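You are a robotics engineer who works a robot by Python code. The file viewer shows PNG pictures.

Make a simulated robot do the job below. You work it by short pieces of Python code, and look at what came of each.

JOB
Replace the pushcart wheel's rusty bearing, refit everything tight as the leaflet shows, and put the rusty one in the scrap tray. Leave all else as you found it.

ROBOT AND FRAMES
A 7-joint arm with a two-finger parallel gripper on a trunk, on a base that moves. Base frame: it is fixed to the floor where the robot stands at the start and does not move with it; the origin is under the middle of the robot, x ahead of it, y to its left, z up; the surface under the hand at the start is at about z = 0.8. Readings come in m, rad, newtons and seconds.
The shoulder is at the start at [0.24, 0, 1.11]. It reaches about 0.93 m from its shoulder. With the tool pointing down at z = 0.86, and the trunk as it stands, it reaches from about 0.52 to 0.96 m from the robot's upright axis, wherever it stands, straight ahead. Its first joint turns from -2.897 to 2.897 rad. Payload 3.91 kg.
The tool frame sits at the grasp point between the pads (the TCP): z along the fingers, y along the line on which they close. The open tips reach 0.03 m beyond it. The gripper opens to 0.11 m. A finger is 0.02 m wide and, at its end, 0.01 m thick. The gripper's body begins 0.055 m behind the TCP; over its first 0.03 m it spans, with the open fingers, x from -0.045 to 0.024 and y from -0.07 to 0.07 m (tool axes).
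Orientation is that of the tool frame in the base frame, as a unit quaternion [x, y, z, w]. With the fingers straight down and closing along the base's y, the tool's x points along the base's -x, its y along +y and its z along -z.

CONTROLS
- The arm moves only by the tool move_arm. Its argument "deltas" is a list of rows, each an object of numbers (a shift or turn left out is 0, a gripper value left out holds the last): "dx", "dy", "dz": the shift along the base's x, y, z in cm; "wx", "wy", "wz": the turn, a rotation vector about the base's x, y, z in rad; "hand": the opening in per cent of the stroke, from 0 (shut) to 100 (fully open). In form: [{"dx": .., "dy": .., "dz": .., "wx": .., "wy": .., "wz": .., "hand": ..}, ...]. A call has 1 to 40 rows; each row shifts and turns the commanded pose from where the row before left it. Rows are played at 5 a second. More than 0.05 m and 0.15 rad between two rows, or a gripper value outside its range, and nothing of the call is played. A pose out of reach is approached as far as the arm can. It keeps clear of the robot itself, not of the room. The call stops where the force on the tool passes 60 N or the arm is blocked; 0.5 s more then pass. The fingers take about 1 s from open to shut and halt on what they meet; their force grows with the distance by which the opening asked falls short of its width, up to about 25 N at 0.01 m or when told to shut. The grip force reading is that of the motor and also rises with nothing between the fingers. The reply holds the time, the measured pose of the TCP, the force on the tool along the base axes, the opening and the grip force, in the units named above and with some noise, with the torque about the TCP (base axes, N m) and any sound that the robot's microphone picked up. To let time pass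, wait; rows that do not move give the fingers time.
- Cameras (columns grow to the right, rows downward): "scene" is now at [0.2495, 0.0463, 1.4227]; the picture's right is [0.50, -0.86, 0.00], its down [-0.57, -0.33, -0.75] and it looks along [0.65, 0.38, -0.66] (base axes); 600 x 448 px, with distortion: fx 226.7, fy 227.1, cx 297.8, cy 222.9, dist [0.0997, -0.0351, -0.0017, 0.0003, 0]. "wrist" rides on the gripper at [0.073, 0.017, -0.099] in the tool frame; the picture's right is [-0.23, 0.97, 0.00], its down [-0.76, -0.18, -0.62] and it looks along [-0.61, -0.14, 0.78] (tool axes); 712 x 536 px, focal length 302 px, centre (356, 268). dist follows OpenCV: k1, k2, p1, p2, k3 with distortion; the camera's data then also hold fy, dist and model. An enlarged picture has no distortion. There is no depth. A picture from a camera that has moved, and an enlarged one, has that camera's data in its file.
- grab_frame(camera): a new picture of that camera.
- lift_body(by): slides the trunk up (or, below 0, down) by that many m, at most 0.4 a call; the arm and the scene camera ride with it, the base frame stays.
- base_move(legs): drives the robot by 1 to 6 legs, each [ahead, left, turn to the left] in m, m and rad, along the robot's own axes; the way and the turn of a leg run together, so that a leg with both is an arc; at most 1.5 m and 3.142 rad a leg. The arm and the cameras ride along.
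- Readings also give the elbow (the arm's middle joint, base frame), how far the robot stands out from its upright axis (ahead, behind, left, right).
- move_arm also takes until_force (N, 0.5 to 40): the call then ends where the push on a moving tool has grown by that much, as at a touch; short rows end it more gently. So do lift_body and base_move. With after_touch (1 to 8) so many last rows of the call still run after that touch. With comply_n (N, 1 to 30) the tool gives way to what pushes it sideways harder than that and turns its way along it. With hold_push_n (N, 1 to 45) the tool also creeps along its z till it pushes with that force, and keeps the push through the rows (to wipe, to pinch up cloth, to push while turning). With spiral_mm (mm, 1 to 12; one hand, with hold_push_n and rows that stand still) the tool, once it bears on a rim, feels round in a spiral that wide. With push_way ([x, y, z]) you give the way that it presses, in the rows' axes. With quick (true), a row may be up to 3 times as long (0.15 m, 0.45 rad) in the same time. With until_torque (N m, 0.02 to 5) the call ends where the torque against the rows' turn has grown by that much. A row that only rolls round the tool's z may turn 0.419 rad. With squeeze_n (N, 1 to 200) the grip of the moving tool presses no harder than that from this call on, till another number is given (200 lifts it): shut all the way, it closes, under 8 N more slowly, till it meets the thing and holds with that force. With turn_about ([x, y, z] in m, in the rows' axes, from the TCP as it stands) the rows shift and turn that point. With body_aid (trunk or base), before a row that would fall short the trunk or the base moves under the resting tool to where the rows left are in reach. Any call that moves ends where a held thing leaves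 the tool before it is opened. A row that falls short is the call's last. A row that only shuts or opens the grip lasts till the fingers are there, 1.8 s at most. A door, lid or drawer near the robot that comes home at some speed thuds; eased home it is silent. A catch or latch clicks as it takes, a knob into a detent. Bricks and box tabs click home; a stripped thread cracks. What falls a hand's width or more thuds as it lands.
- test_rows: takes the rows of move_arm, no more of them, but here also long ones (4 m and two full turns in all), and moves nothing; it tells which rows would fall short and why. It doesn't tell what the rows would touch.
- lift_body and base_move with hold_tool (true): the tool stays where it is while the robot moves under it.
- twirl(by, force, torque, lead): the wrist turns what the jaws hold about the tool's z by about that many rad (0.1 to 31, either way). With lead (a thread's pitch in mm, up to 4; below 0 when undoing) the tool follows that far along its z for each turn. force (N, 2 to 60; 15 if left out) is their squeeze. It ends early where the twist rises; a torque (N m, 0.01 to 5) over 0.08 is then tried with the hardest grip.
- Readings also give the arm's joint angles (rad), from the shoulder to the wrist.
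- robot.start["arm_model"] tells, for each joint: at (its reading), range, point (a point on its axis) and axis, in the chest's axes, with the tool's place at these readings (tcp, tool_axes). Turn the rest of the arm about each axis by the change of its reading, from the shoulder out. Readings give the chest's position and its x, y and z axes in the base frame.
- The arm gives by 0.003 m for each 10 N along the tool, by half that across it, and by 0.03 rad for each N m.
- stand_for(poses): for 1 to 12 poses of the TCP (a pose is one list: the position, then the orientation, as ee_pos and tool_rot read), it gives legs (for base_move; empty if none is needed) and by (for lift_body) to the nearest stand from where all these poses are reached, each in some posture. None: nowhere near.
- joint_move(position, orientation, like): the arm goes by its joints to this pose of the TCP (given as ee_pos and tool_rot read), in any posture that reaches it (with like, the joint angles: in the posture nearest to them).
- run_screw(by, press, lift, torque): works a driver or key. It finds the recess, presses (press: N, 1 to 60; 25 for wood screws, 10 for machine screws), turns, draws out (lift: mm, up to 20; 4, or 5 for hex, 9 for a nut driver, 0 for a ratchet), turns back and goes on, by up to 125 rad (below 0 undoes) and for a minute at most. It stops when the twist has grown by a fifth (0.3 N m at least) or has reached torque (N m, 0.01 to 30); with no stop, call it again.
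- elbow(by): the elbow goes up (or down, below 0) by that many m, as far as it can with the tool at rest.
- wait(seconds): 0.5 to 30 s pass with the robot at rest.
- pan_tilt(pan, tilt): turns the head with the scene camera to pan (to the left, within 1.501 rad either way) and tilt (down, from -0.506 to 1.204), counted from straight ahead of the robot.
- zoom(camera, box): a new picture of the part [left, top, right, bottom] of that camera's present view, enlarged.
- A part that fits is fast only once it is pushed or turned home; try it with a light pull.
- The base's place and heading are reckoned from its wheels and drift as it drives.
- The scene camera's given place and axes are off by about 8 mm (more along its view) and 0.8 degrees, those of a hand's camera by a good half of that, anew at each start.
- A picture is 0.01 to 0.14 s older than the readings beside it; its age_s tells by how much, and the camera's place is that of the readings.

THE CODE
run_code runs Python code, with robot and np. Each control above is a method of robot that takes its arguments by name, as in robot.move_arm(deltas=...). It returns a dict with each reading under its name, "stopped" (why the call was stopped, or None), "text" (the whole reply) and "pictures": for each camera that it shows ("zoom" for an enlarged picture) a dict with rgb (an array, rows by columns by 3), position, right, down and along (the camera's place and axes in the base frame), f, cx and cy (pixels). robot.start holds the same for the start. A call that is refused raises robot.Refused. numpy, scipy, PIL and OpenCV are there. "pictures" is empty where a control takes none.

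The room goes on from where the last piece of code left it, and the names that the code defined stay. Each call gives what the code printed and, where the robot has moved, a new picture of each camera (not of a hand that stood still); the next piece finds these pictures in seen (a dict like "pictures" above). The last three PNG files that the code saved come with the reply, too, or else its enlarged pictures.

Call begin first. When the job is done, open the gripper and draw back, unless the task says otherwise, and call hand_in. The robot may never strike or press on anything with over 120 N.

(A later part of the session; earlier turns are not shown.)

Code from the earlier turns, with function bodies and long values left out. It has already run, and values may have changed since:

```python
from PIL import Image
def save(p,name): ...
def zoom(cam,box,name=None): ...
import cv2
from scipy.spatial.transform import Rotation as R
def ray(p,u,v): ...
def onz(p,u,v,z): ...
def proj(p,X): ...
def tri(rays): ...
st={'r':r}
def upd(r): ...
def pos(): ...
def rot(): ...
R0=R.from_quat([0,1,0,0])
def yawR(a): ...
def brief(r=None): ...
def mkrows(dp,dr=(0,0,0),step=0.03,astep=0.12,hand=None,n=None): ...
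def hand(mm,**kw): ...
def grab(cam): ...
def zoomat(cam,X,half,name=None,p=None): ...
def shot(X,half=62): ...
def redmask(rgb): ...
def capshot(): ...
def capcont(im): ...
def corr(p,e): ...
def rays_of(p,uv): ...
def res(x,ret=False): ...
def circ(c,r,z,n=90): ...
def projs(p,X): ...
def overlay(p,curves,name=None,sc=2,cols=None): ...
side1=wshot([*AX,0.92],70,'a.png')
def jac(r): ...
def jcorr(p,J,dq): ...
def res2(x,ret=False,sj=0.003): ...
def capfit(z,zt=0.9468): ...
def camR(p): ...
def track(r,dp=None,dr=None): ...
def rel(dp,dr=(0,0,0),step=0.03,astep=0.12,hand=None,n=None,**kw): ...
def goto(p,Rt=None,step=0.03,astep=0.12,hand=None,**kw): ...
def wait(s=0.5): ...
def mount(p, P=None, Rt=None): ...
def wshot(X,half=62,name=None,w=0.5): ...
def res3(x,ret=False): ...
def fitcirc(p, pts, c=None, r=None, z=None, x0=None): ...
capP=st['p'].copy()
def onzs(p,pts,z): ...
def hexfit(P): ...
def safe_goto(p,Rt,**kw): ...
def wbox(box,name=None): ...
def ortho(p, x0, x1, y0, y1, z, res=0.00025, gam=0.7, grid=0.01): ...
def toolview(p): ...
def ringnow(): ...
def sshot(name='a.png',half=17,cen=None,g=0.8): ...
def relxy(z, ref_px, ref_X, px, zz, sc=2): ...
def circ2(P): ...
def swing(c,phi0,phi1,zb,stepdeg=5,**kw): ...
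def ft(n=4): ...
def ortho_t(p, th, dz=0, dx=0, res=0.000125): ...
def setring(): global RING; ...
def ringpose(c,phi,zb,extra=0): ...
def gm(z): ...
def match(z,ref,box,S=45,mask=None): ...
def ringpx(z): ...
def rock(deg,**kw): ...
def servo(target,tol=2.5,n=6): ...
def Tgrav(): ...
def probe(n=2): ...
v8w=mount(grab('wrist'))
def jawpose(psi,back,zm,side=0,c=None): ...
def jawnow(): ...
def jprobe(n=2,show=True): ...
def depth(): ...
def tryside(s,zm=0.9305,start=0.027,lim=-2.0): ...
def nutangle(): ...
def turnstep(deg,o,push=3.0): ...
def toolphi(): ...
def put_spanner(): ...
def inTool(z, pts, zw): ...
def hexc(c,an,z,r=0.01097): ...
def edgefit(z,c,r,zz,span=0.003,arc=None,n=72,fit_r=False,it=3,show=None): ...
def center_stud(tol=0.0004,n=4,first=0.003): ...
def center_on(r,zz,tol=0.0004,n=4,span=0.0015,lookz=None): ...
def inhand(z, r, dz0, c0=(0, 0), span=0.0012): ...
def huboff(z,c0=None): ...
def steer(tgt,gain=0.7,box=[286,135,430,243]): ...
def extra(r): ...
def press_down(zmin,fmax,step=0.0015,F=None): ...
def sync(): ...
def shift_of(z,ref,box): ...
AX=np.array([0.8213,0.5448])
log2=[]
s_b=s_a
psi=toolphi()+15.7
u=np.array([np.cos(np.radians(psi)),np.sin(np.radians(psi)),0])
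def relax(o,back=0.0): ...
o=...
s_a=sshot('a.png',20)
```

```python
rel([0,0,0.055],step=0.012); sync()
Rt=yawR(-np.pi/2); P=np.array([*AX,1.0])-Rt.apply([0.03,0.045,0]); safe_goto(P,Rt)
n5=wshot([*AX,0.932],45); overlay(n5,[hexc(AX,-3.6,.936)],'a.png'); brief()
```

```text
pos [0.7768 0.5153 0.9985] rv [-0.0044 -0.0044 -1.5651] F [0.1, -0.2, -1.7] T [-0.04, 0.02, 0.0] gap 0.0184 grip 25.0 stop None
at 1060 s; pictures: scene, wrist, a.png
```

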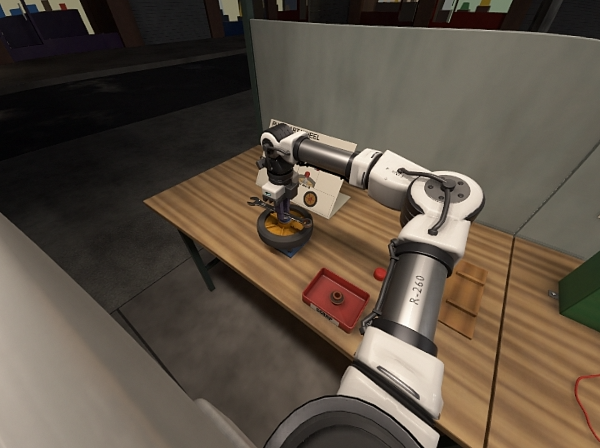

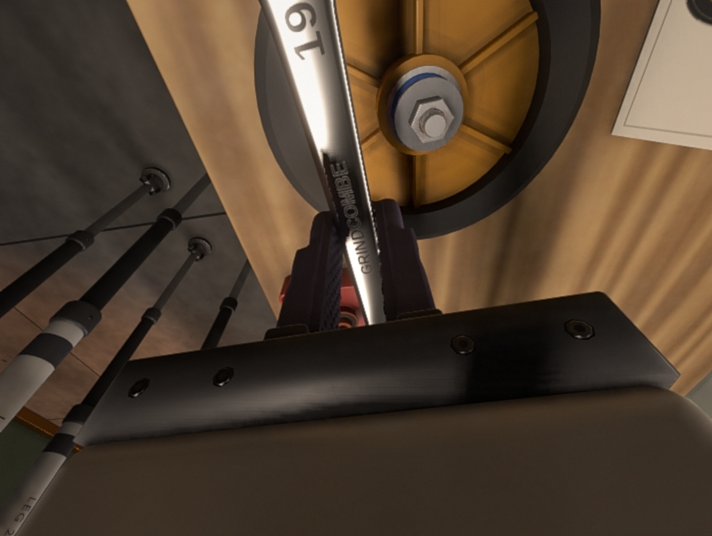

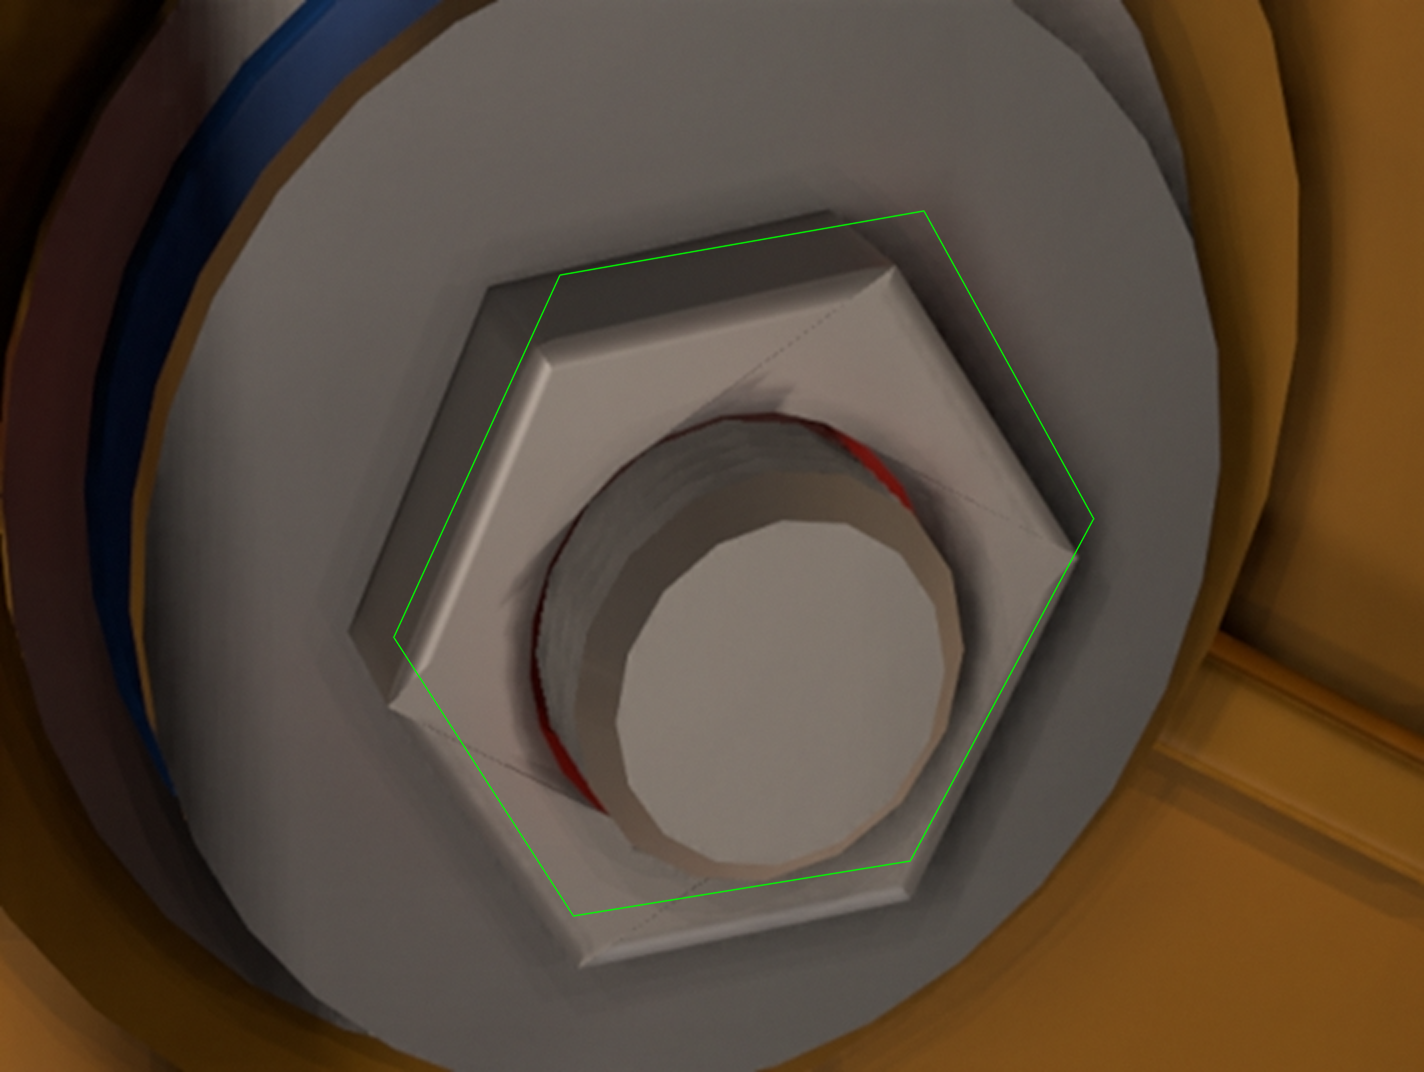

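```python
pts=np.array([(541,346),(894,265),(1079,557),(908,899),(580,968),(388,707)])/2
print(hexfit(onzs(n5,pts,.936)), hexfit(onzs(n5['raw'],pts,.936)))
for a,t in log2: print(round(a,1),round(t,2),end=' | ')
```

```text
(array([0.8209, 0.5433]), np.float64(0.01087814109312703), np.float64(-1.0236034802078342)) (array([0.8227, 0.5438]), np.float64(0.010814302185760434), np.float64(-0.856349378743182))
124.3 0.43 | 123.3 0.38 | 122.2 0.52 | 120.7 0.5 | 119.2 0.63 | 117.9 0.67 | 116.9 0.79 | 114.9 0.79 | 113.5 0.82 | 112.1 0.97 | 110.9 0.96 | 110.5 1.04 | 109.2 1.05 | 108.2 1.15 | 107.1 1.24 | 106.7 1.27 | 105.2 1.15 | 104.7 1.27 | 104.0 1.24 | 102.8 1.26 | 101.8 1.63 |
at 1060 s; pictures: none, as the robot has not moved
```

```python
goto([0.80,0.48,1.02],st['R']); safe_goto([0.88,0.25,1.02],yawR(np.radians(-40)))
v10w=put_spanner()
Image.fromarray(np.vstack([ortho(p,0.79,1.07,-0.06,0.03,0.826,0.0002) for p in (v8w,v10w)])).save('a.png')
goto([0.93,0.0,0.95],R0); hand(56); safe_goto([*capP[:2],0.95],R0); goto([*capP[:2],0.87],R0)
cz=wshot([*capP[:2],0.82],66)
overlay(cz,[circ(st['p'],.0187,.8165),circ(st['p'],.0187,.80),circ(st['p'],.0165,.824)],'b.png')
```

```text
STOP stopped in row 14: the force on the tool changed by as much as was asked; the commanded pose now lies on the row's line, as far along as the tool got
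pos [ 0.9526 -0.0205  0.8421] rv [ 0.006  0.008 -0.09 ] F [-0.1, 0.0, -1.4] T [-0.01, -0.07, 0.03] gap 0.0184 grip 24.9 stop stopped in row 14: the force on the tool changed by as much as was asked; the commanded pose now lies on the row's line, as far along as the tool got
at 1080 s; pictures: scene, wrist, a.png, b.png
```

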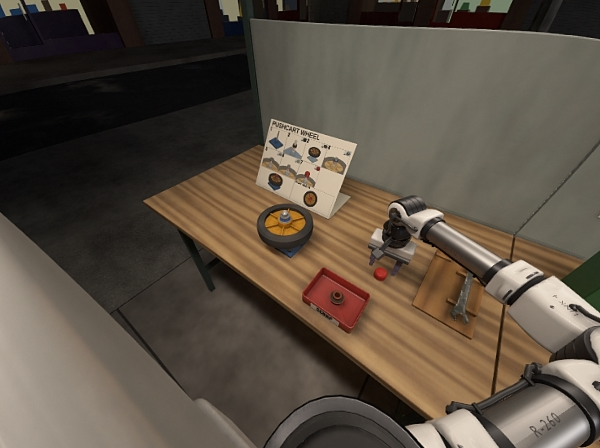

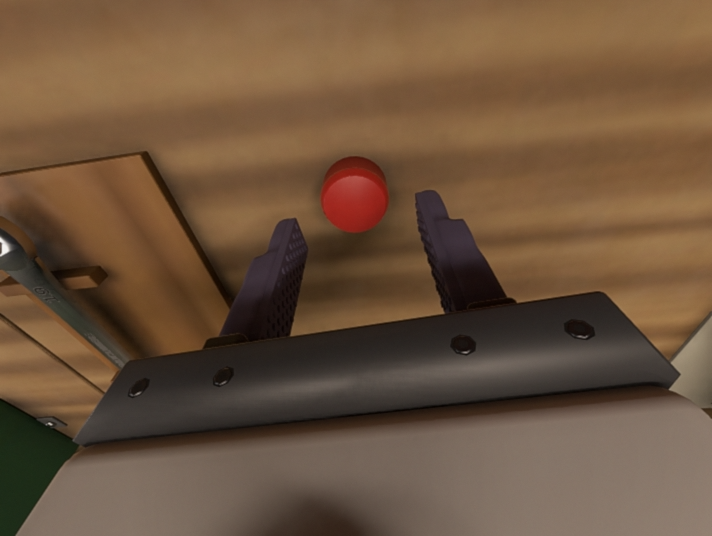

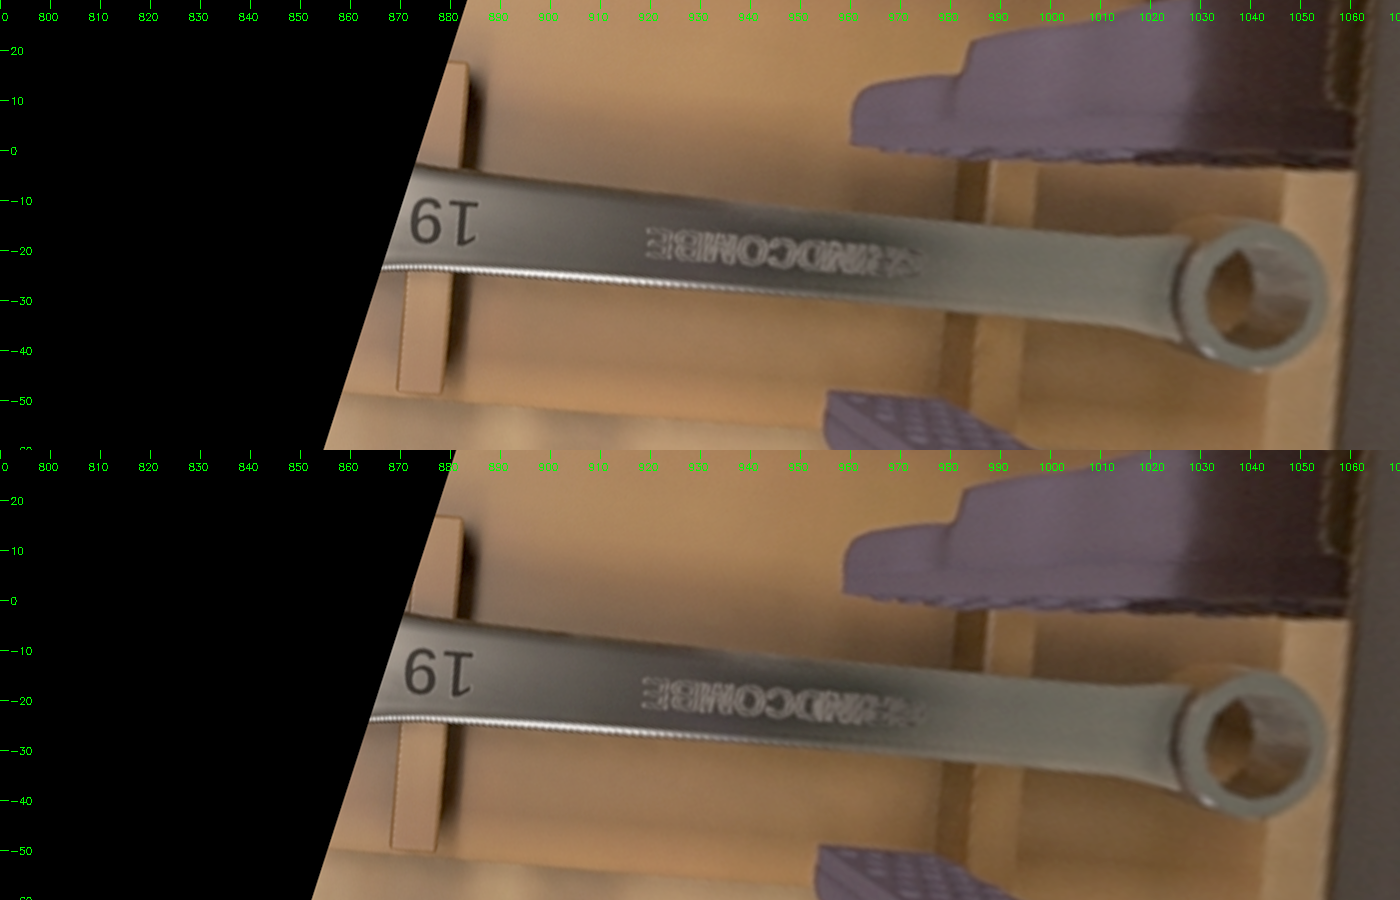

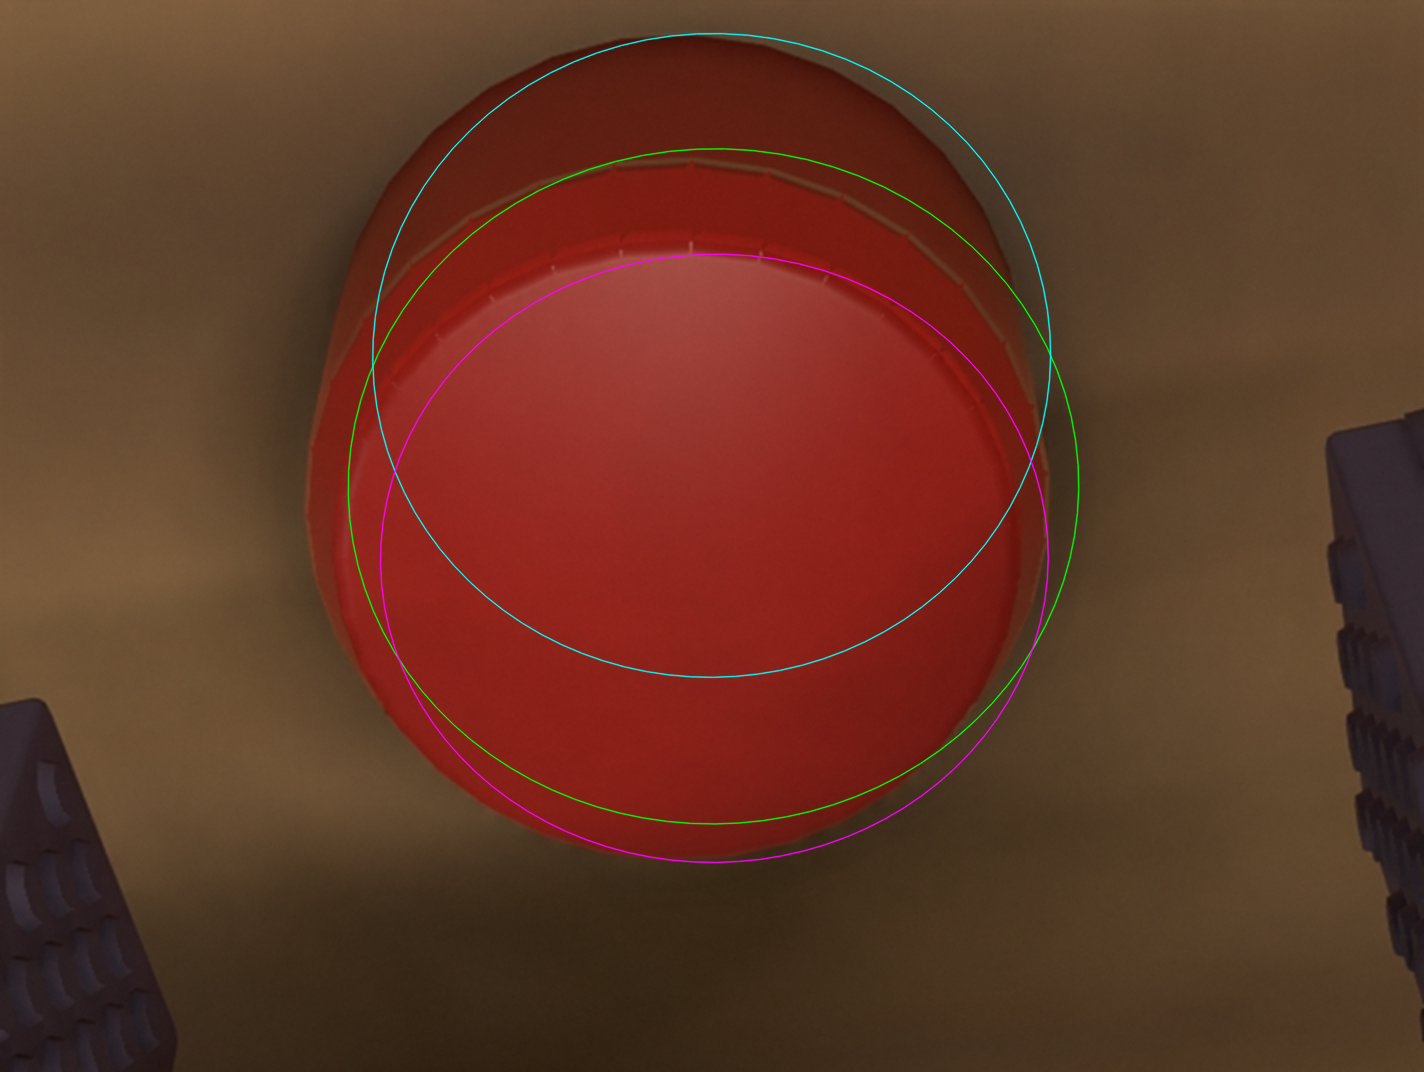

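```python
rel([0.0004,-0.0018,0]); goto([*st['p'][:2],0.8340],R0,step=0.004,until_force=4)
B3=[286,160,430,268]
def capoff(z):
    q=mount(z,np.zeros(3),R0); c,rr,ql=edgefit(q,(0,0),.0188,-0.034,0.002,arc=(110,250)); return c,ql
for k in range(4):
    wait(); z=wbox(B3); c,ql=capoff(z); print(c*1000,ql)
    if np.abs(c).max()<0.0005: break
    rel([*c*0.8,0])
hand(0); wait(0.8); brief(); rel([0,0,0.03],step=0.006); wait(); z=wbox(B3); capc,ql=capoff(z); print(capc*1000,ql)
q=mount(z,np.zeros(3),R0); overlay(q,[circ((0,0),.0188,-.034),circ((0,0),.0188,-.0172),circ((0,0),.0167,-.010)],'a.png')
goto([*capP[:2],1.03],R0); safe_goto([0.8218,0.5430,1.03],R0); goto([0.8218,0.5430,0.983],R0,step=0.01)
tgt=capc*1000+[0.1,0]
for k in range(4):
    d,F=steer(tgt)
    if np.linalg.norm(d)<0.0003: break
    rel([*d,0])
s_a=sshot('b.png',22)
```

```text
[ 0.5259 -0.1037] 1.0
[ 0.4837 -0.0732] 1.0
pos [0.8593 0.2008 0.8356] rv [ 0.    -0.004  0.002] F [0.1, 0.3, -0.8] T [-0.04, 0.0, -0.02] gap 0.0369 grip 24.9 stop None
[ 0.5038 -0.1834] 1.0
[821.8 542.7 983. ] hub [0.8 0.7] 1.0 F [0.02, 0.08, -0.01] T [0.0, -0.02, -0.02]
[821.9 543.4 983. ] hub [0.8 0.7] 1.0 F [-0.14, -0.02, 0.22] T [-0.03, 0.01, 0.02]
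[822.1 544.  983. ] hub [0.  0.2] 1.0 F [0.05, -0.04, -0.48] T [0.02, 0.01, -0.02]
[821.7 544.2 983. ] hub [ 0.6 -0.7] 1.0 F [-0.09, -0.27, 0.11] T [-0.03, -0.02, -0.01]
at 1097 s; pictures: scene, wrist, a.png, b.png
```

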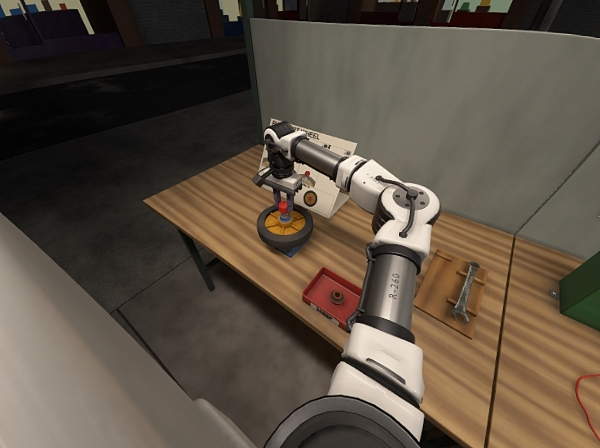

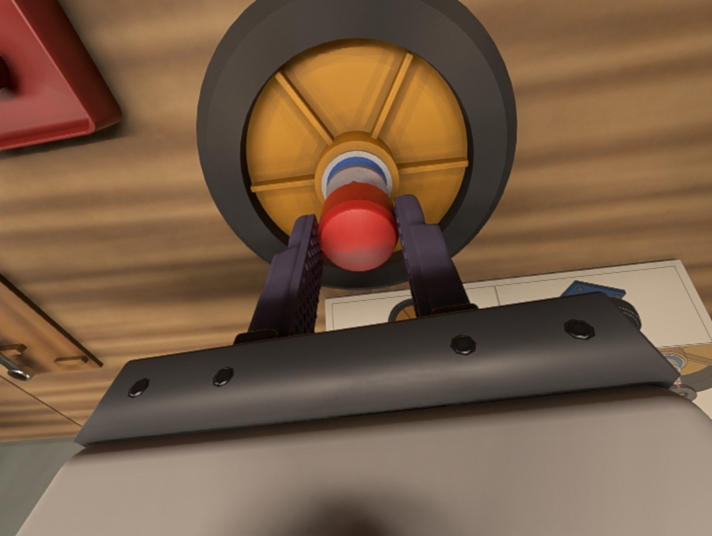

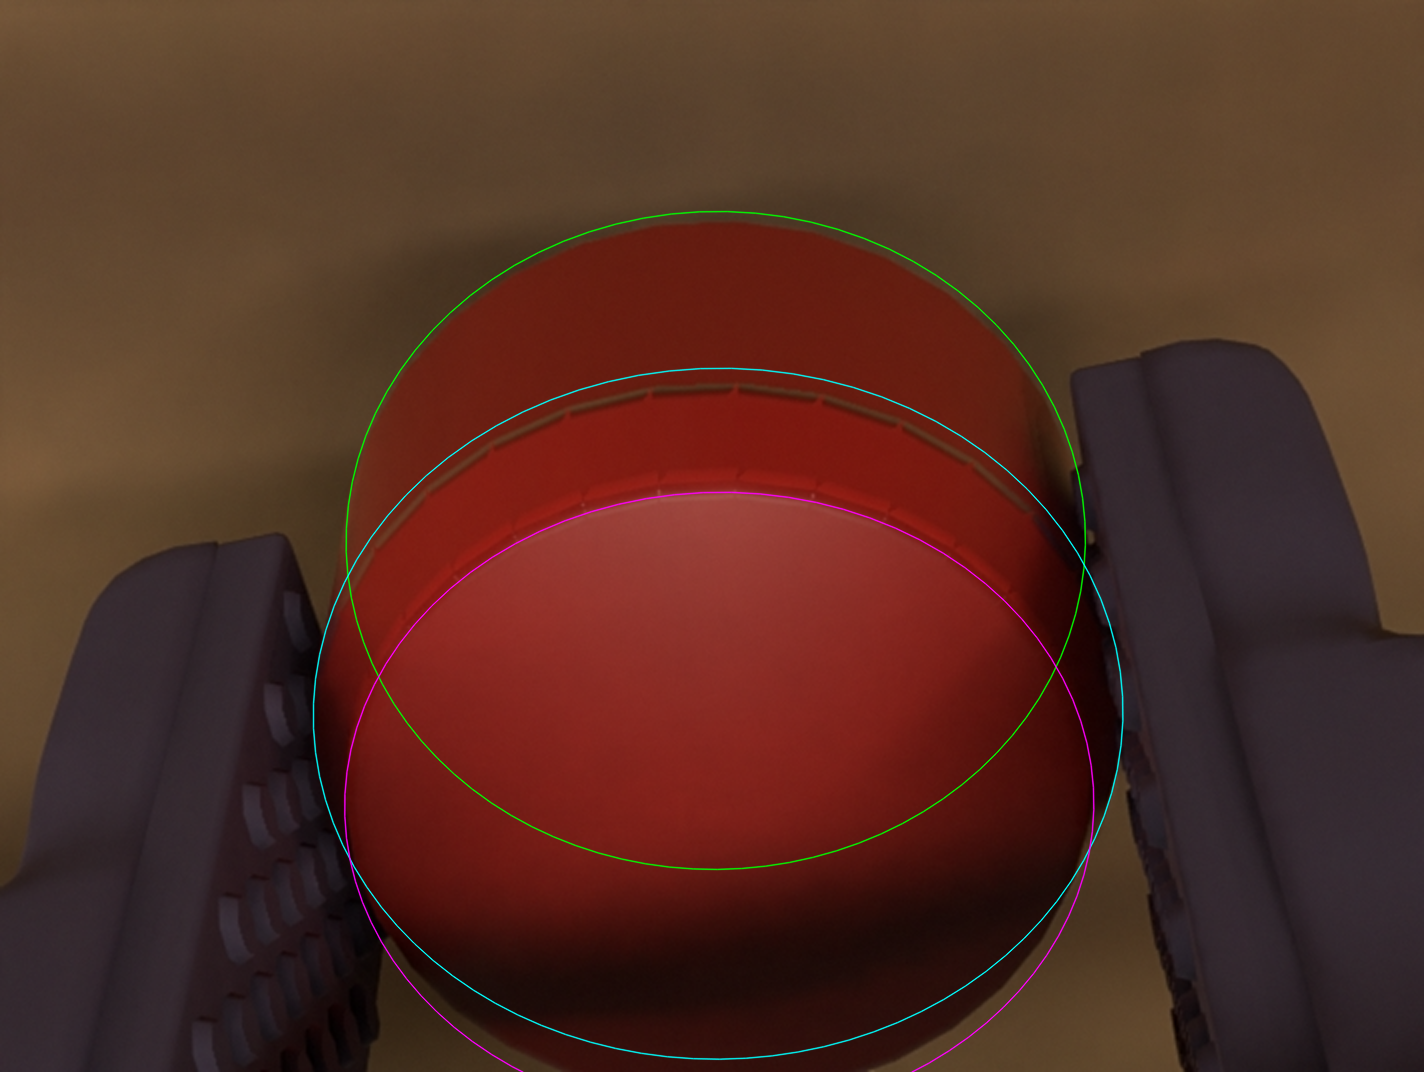

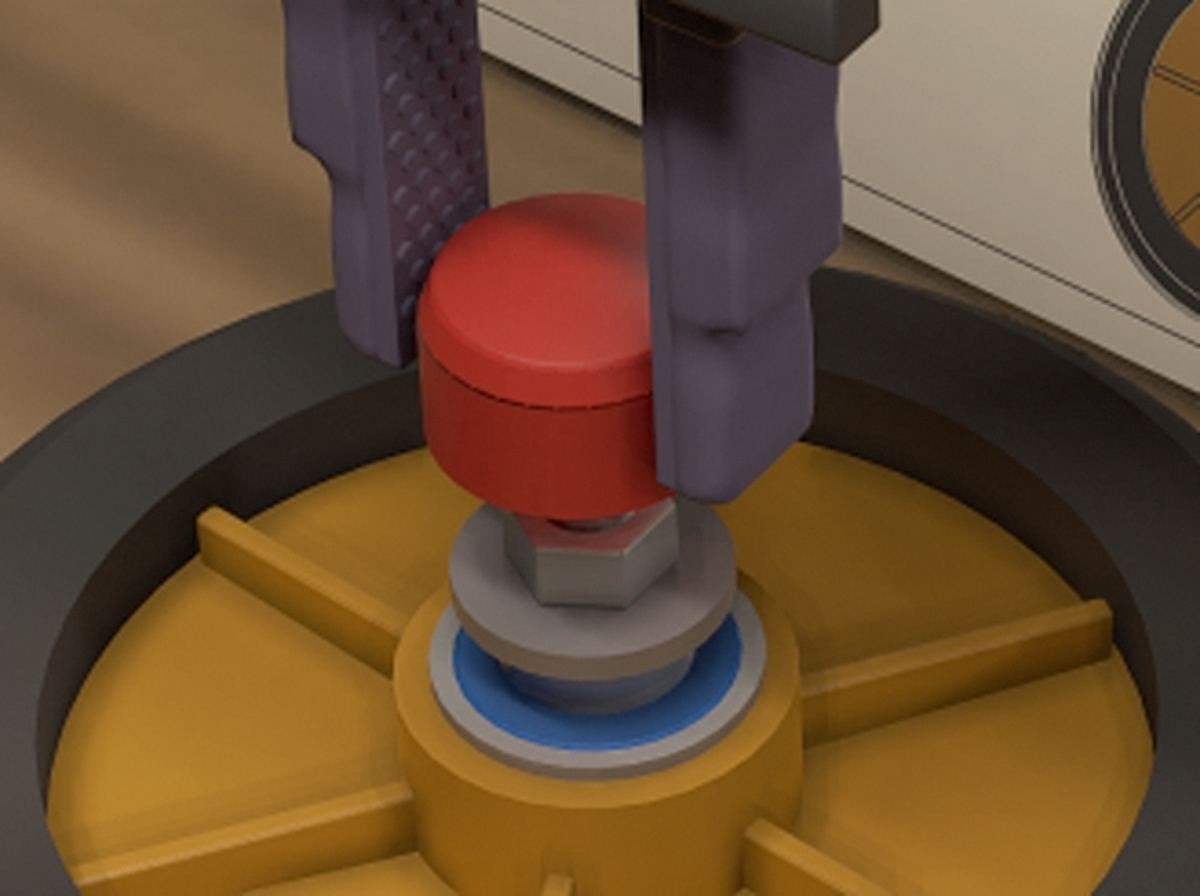

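```python
d,F=steer(tgt)
while st['p'][2]>0.9685:
    r=rel([*(d*0.6),-0.003],step=0.001); ex=extra(r); d,F=steer(tgt)
    if ex: print(ex)
    if F[2]>3: break
F=press_down(0.953,15,step=0.001,F=F)
s_a=sshot('a.png',22)
```

```text
[821.6 543.9 983. ] hub [ 0.6 -0.7] 1.0 F [0.05, 0.18, -0.17] T [0.0, -0.01, 0.02]
[821.6 543.7 980. ] hub [0.5 0.2] 1.0 F [-0.55, 0.0, -0.36] T [-0.01, 0.0, -0.01]
[821.6 543.9 977. ] hub [0.7 0.1] 1.0 F [0.19, 0.15, 0.32] T [0.03, 0.0, -0.02]
[821.6 544.  974. ] hub [0.5 0.1] 1.0 F [0.08, 0.19, -0.03] T [-0.01, 0.0, 0.02]
[821.6 544.1 971. ] hub [-0.6  0.4] 1.0 F [-0.3, -0.07, -0.58] T [-0.03, 0.02, 0.0]
[821.1 544.3 968. ] hub [0.9 0.1] 1.0 F [0.16, 0.52, 0.09] T [0.04, -0.01, 0.04]
[821.1 544.3 967. ] 0.9647 F [ 0.01 -0.14  0.  ] T [0.02, 0.0, 0.0] 0.0369 []
[821.1 544.3 966. ] 0.9648 F [ 0.12  0.02 -0.55] T [-0.01, 0.01, -0.02] 0.0369 []
[821.1 544.3 965. ] 0.9643 F [ 0.14 -0.62  0.49] T [-0.04, -0.03, 0.0] 0.0369 []
[821.1 544.3 964. ] 0.9633 F [ 0.53 -0.26 -0.14] T [-0.01, -0.03, 0.03] 0.0369 []
[821.1 544.3 963. ] 0.9612 F [-0.17 -0.5  -0.11] T [0.0, -0.02, -0.01] 0.0369 []
[821.1 544.3 962. ] 0.9612 F [-0.65  0.   -0.03] T [0.0, 0.01, 0.01] 0.0369 []
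[821.1 544.3 961. ] 0.9603 F [ 0.05  0.04 -0.02] T [-0.01, -0.01, -0.02] 0.0369 []
[821.1 544.3 960. ] 0.9602 F [0.45 0.41 2.29] T [-0.01, -0.01, 0.0] 0.0369 []
[821.1 544.3 959. ] 0.9601 F [-0.09 -0.05  4.13] T [0.0, -0.02, 0.05] 0.0369 []
[821.1 544.3 958. ] 0.9601 F [-0.03 -0.16  6.32] T [0.02, -0.01, -0.01] 0.0369 []
[821.7 541.7 960. ] 0.96 F [ 0.28 -0.26  7.98] T [-0.02, -0.03, -0.01] 0.0369 []
[821.7 541.7 959. ] 0.96 F [ 0.38 -0.22 10.25] T [-0.05, -0.04, 0.0] 0.0369 []
[821.7 541.7 958. ] 0.96 F [ 0.82  0.14 11.56] T [-0.07, -0.03, 0.02] 0.0369 ['heard: snap']
[821.8 541.7 957. ] 0.96 F [ 0.54  0.01 13.51] T [-0.1, -0.02, 0.01] 0.0369 []
[821.6 541.9 960. ] 0.96 F [ 1.01 -0.66 15.33] T [-0.06, -0.01, 0.02] 0.0369 []
at 1122 s; pictures: scene, wrist, a.png
```

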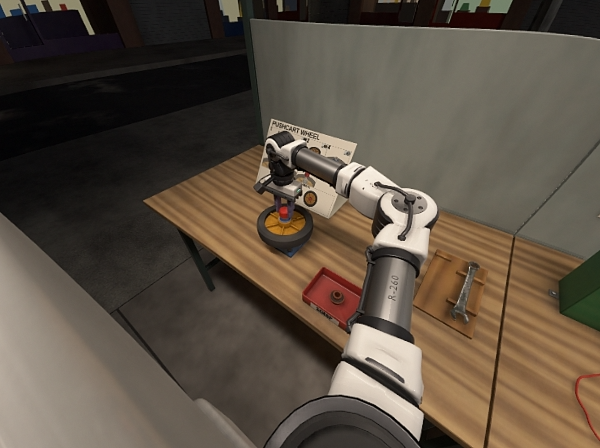

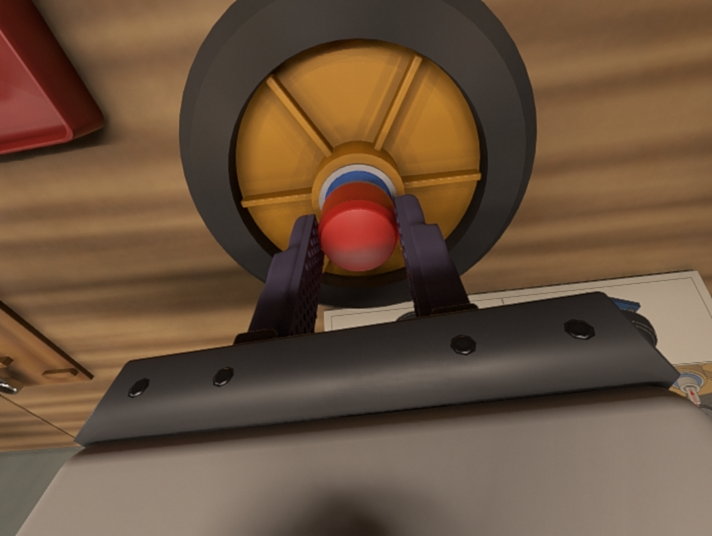

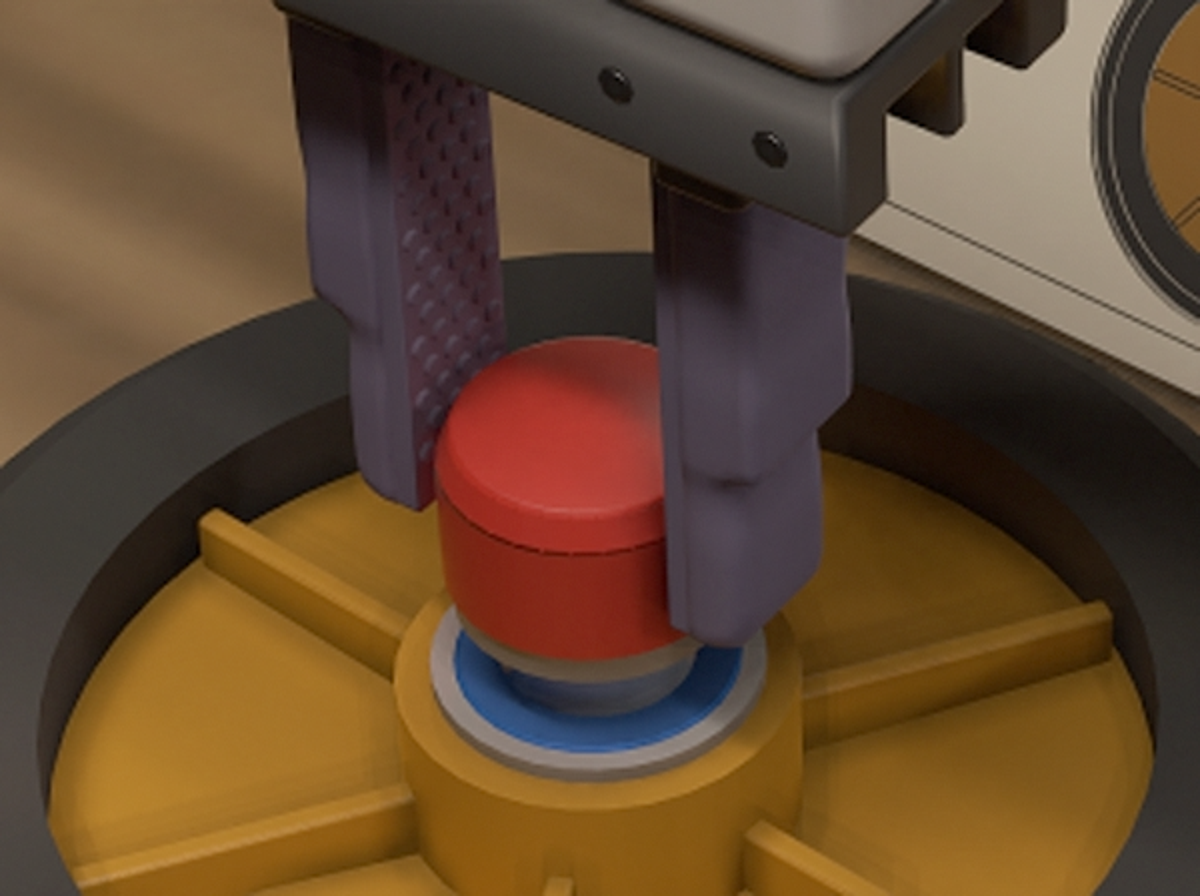

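```python
for i in range(16):
    rel([0,0,0.001 if F[2]>0 else 0.0006]); r=wait(0.5); F=np.array(r['mean force']); print(r['ee_pos'][2],F,extra(r))
    if F[2]<-2.2 or r['ee_pos'][2]>0.9625: break
rel([0,0,-0.001]); r=wait(); print(r['mean force'])
hand(60); r=wait(); print(r['mean force']); sync()
rel([0,0,0.05],step=0.01); hand(110)
goto([0.78,0.535,1.0],R.from_rotvec([0,-0.7,0])*R0); fin=wshot([*AX,0.922],70)
Image.fromarray(np.hstack([side1['rgb'],fin['rgb']])).save('a.png')
```

```text
0.96 [ 0.37 -0.23 15.26] []
0.96 [ 0.4  -0.16 13.07] []
0.9601 [-0.3  -0.38  9.72] []
0.9601 [0.1  0.15 9.62] []
0.9601 [0.53 0.22 7.84] []
0.9603 [-1.41 -3.13  6.5 ] []
0.9603 [ 0.96 -2.17  4.25] []
0.9603 [ 1.12 -2.28  2.19] []
0.9604 [ 1.21 -2.32  0.4 ] []
0.9604 [ 0.32 -1.6  -3.69] []
[0.74, -3.3, -2.9]
[-0.24, -0.19, -0.25]
at 1138 s; pictures: scene, wrist, a.png
```

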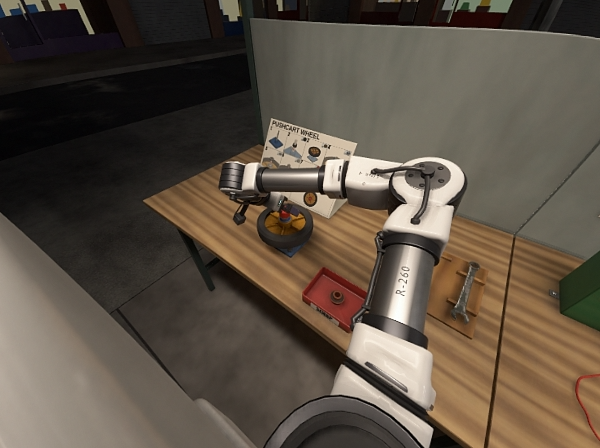

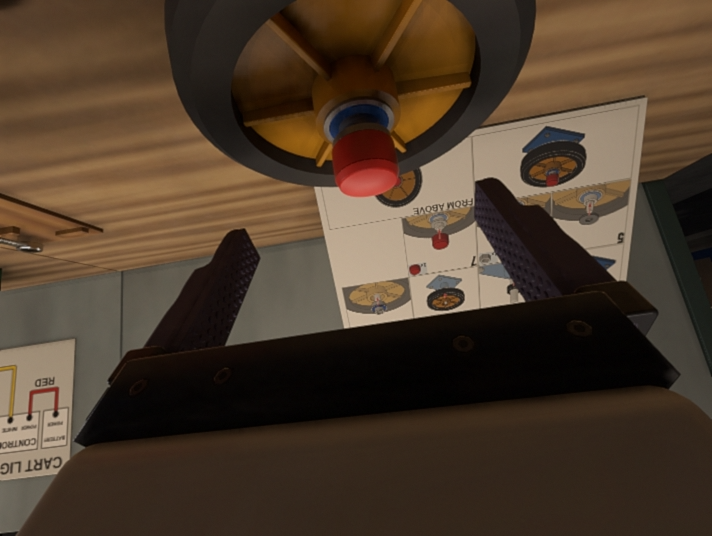

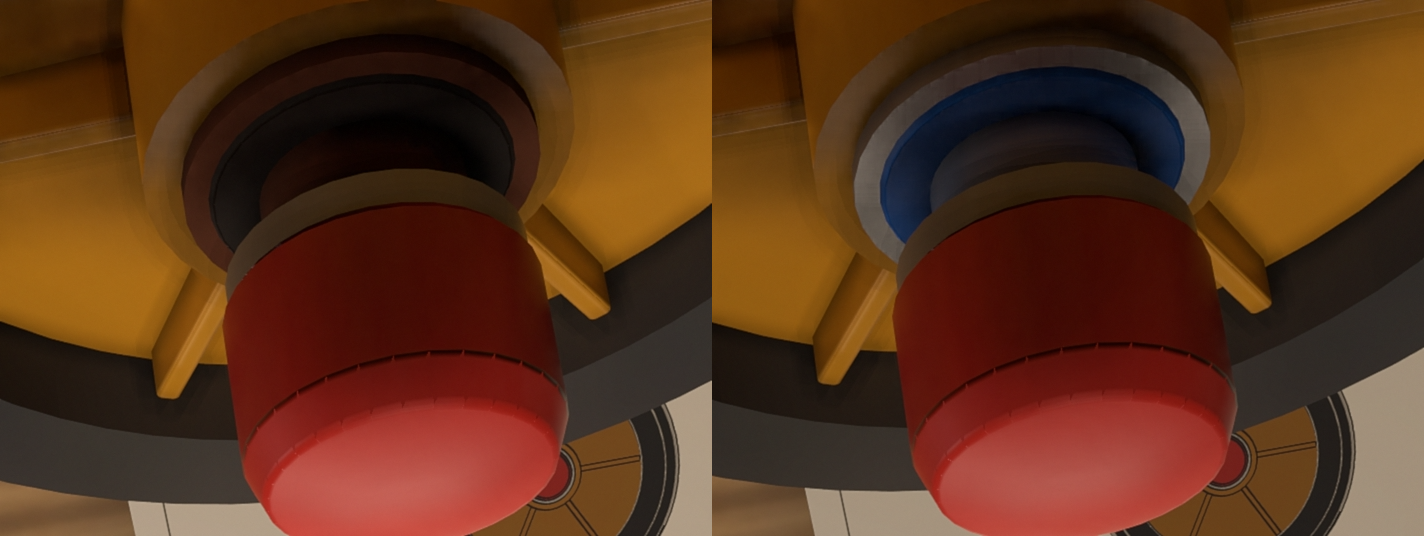

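```python
goto([0.76,0.50,1.10],R0); safe_goto([0.70,0.05,1.11],R0); brief()
robot.pan_tilt(pan=0.35,tilt=0.78); wait(1)
sc=grab('scene'); zoomat('scene',[0.83,0.29,0.84],135,'a.png',p=sc); zoomat('scene',[0.706,0.278,0.81],45,'b.png',p=sc)
```

```text
pos [0.6995 0.05   1.1113] rv [-0.002 -0.006 -0.004] F [0.6, -0.6, 1.6] T [0.0, -0.01, 0.0] gap 0.1101 grip 0.0 stop None
at 1146 s; pictures: scene, wrist, a.png, b.png
```

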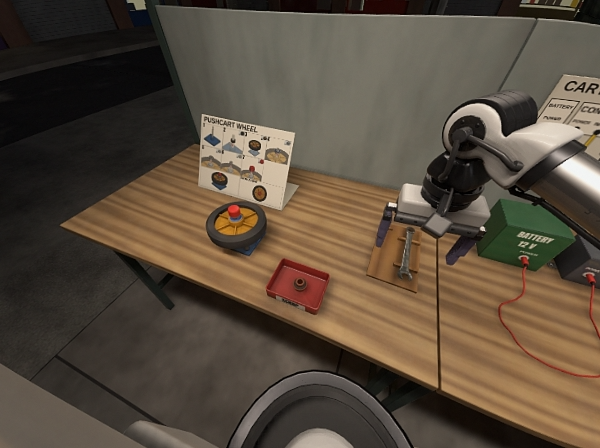

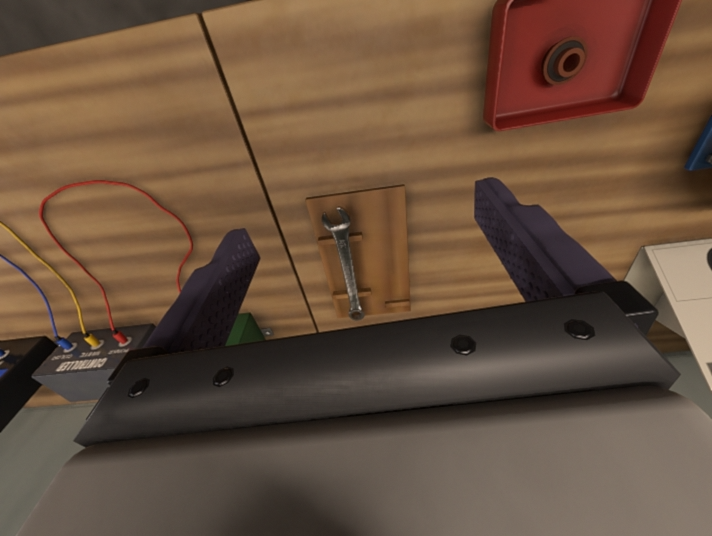

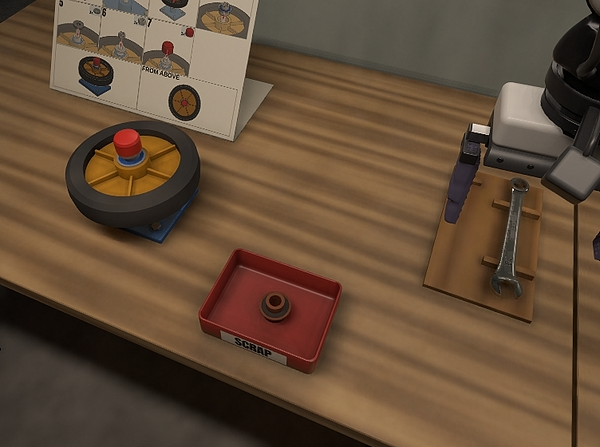

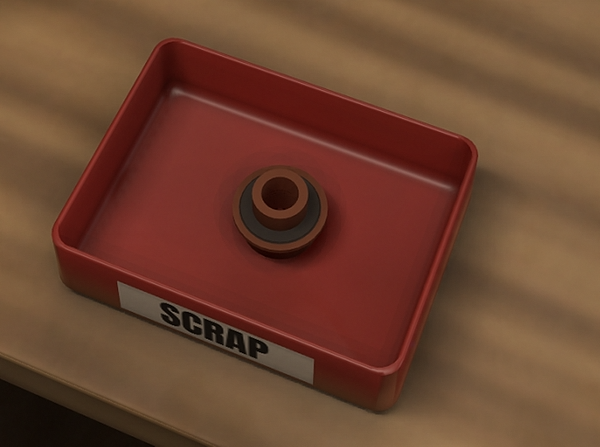

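Request:
hand_in()

```text
Handed in.
```

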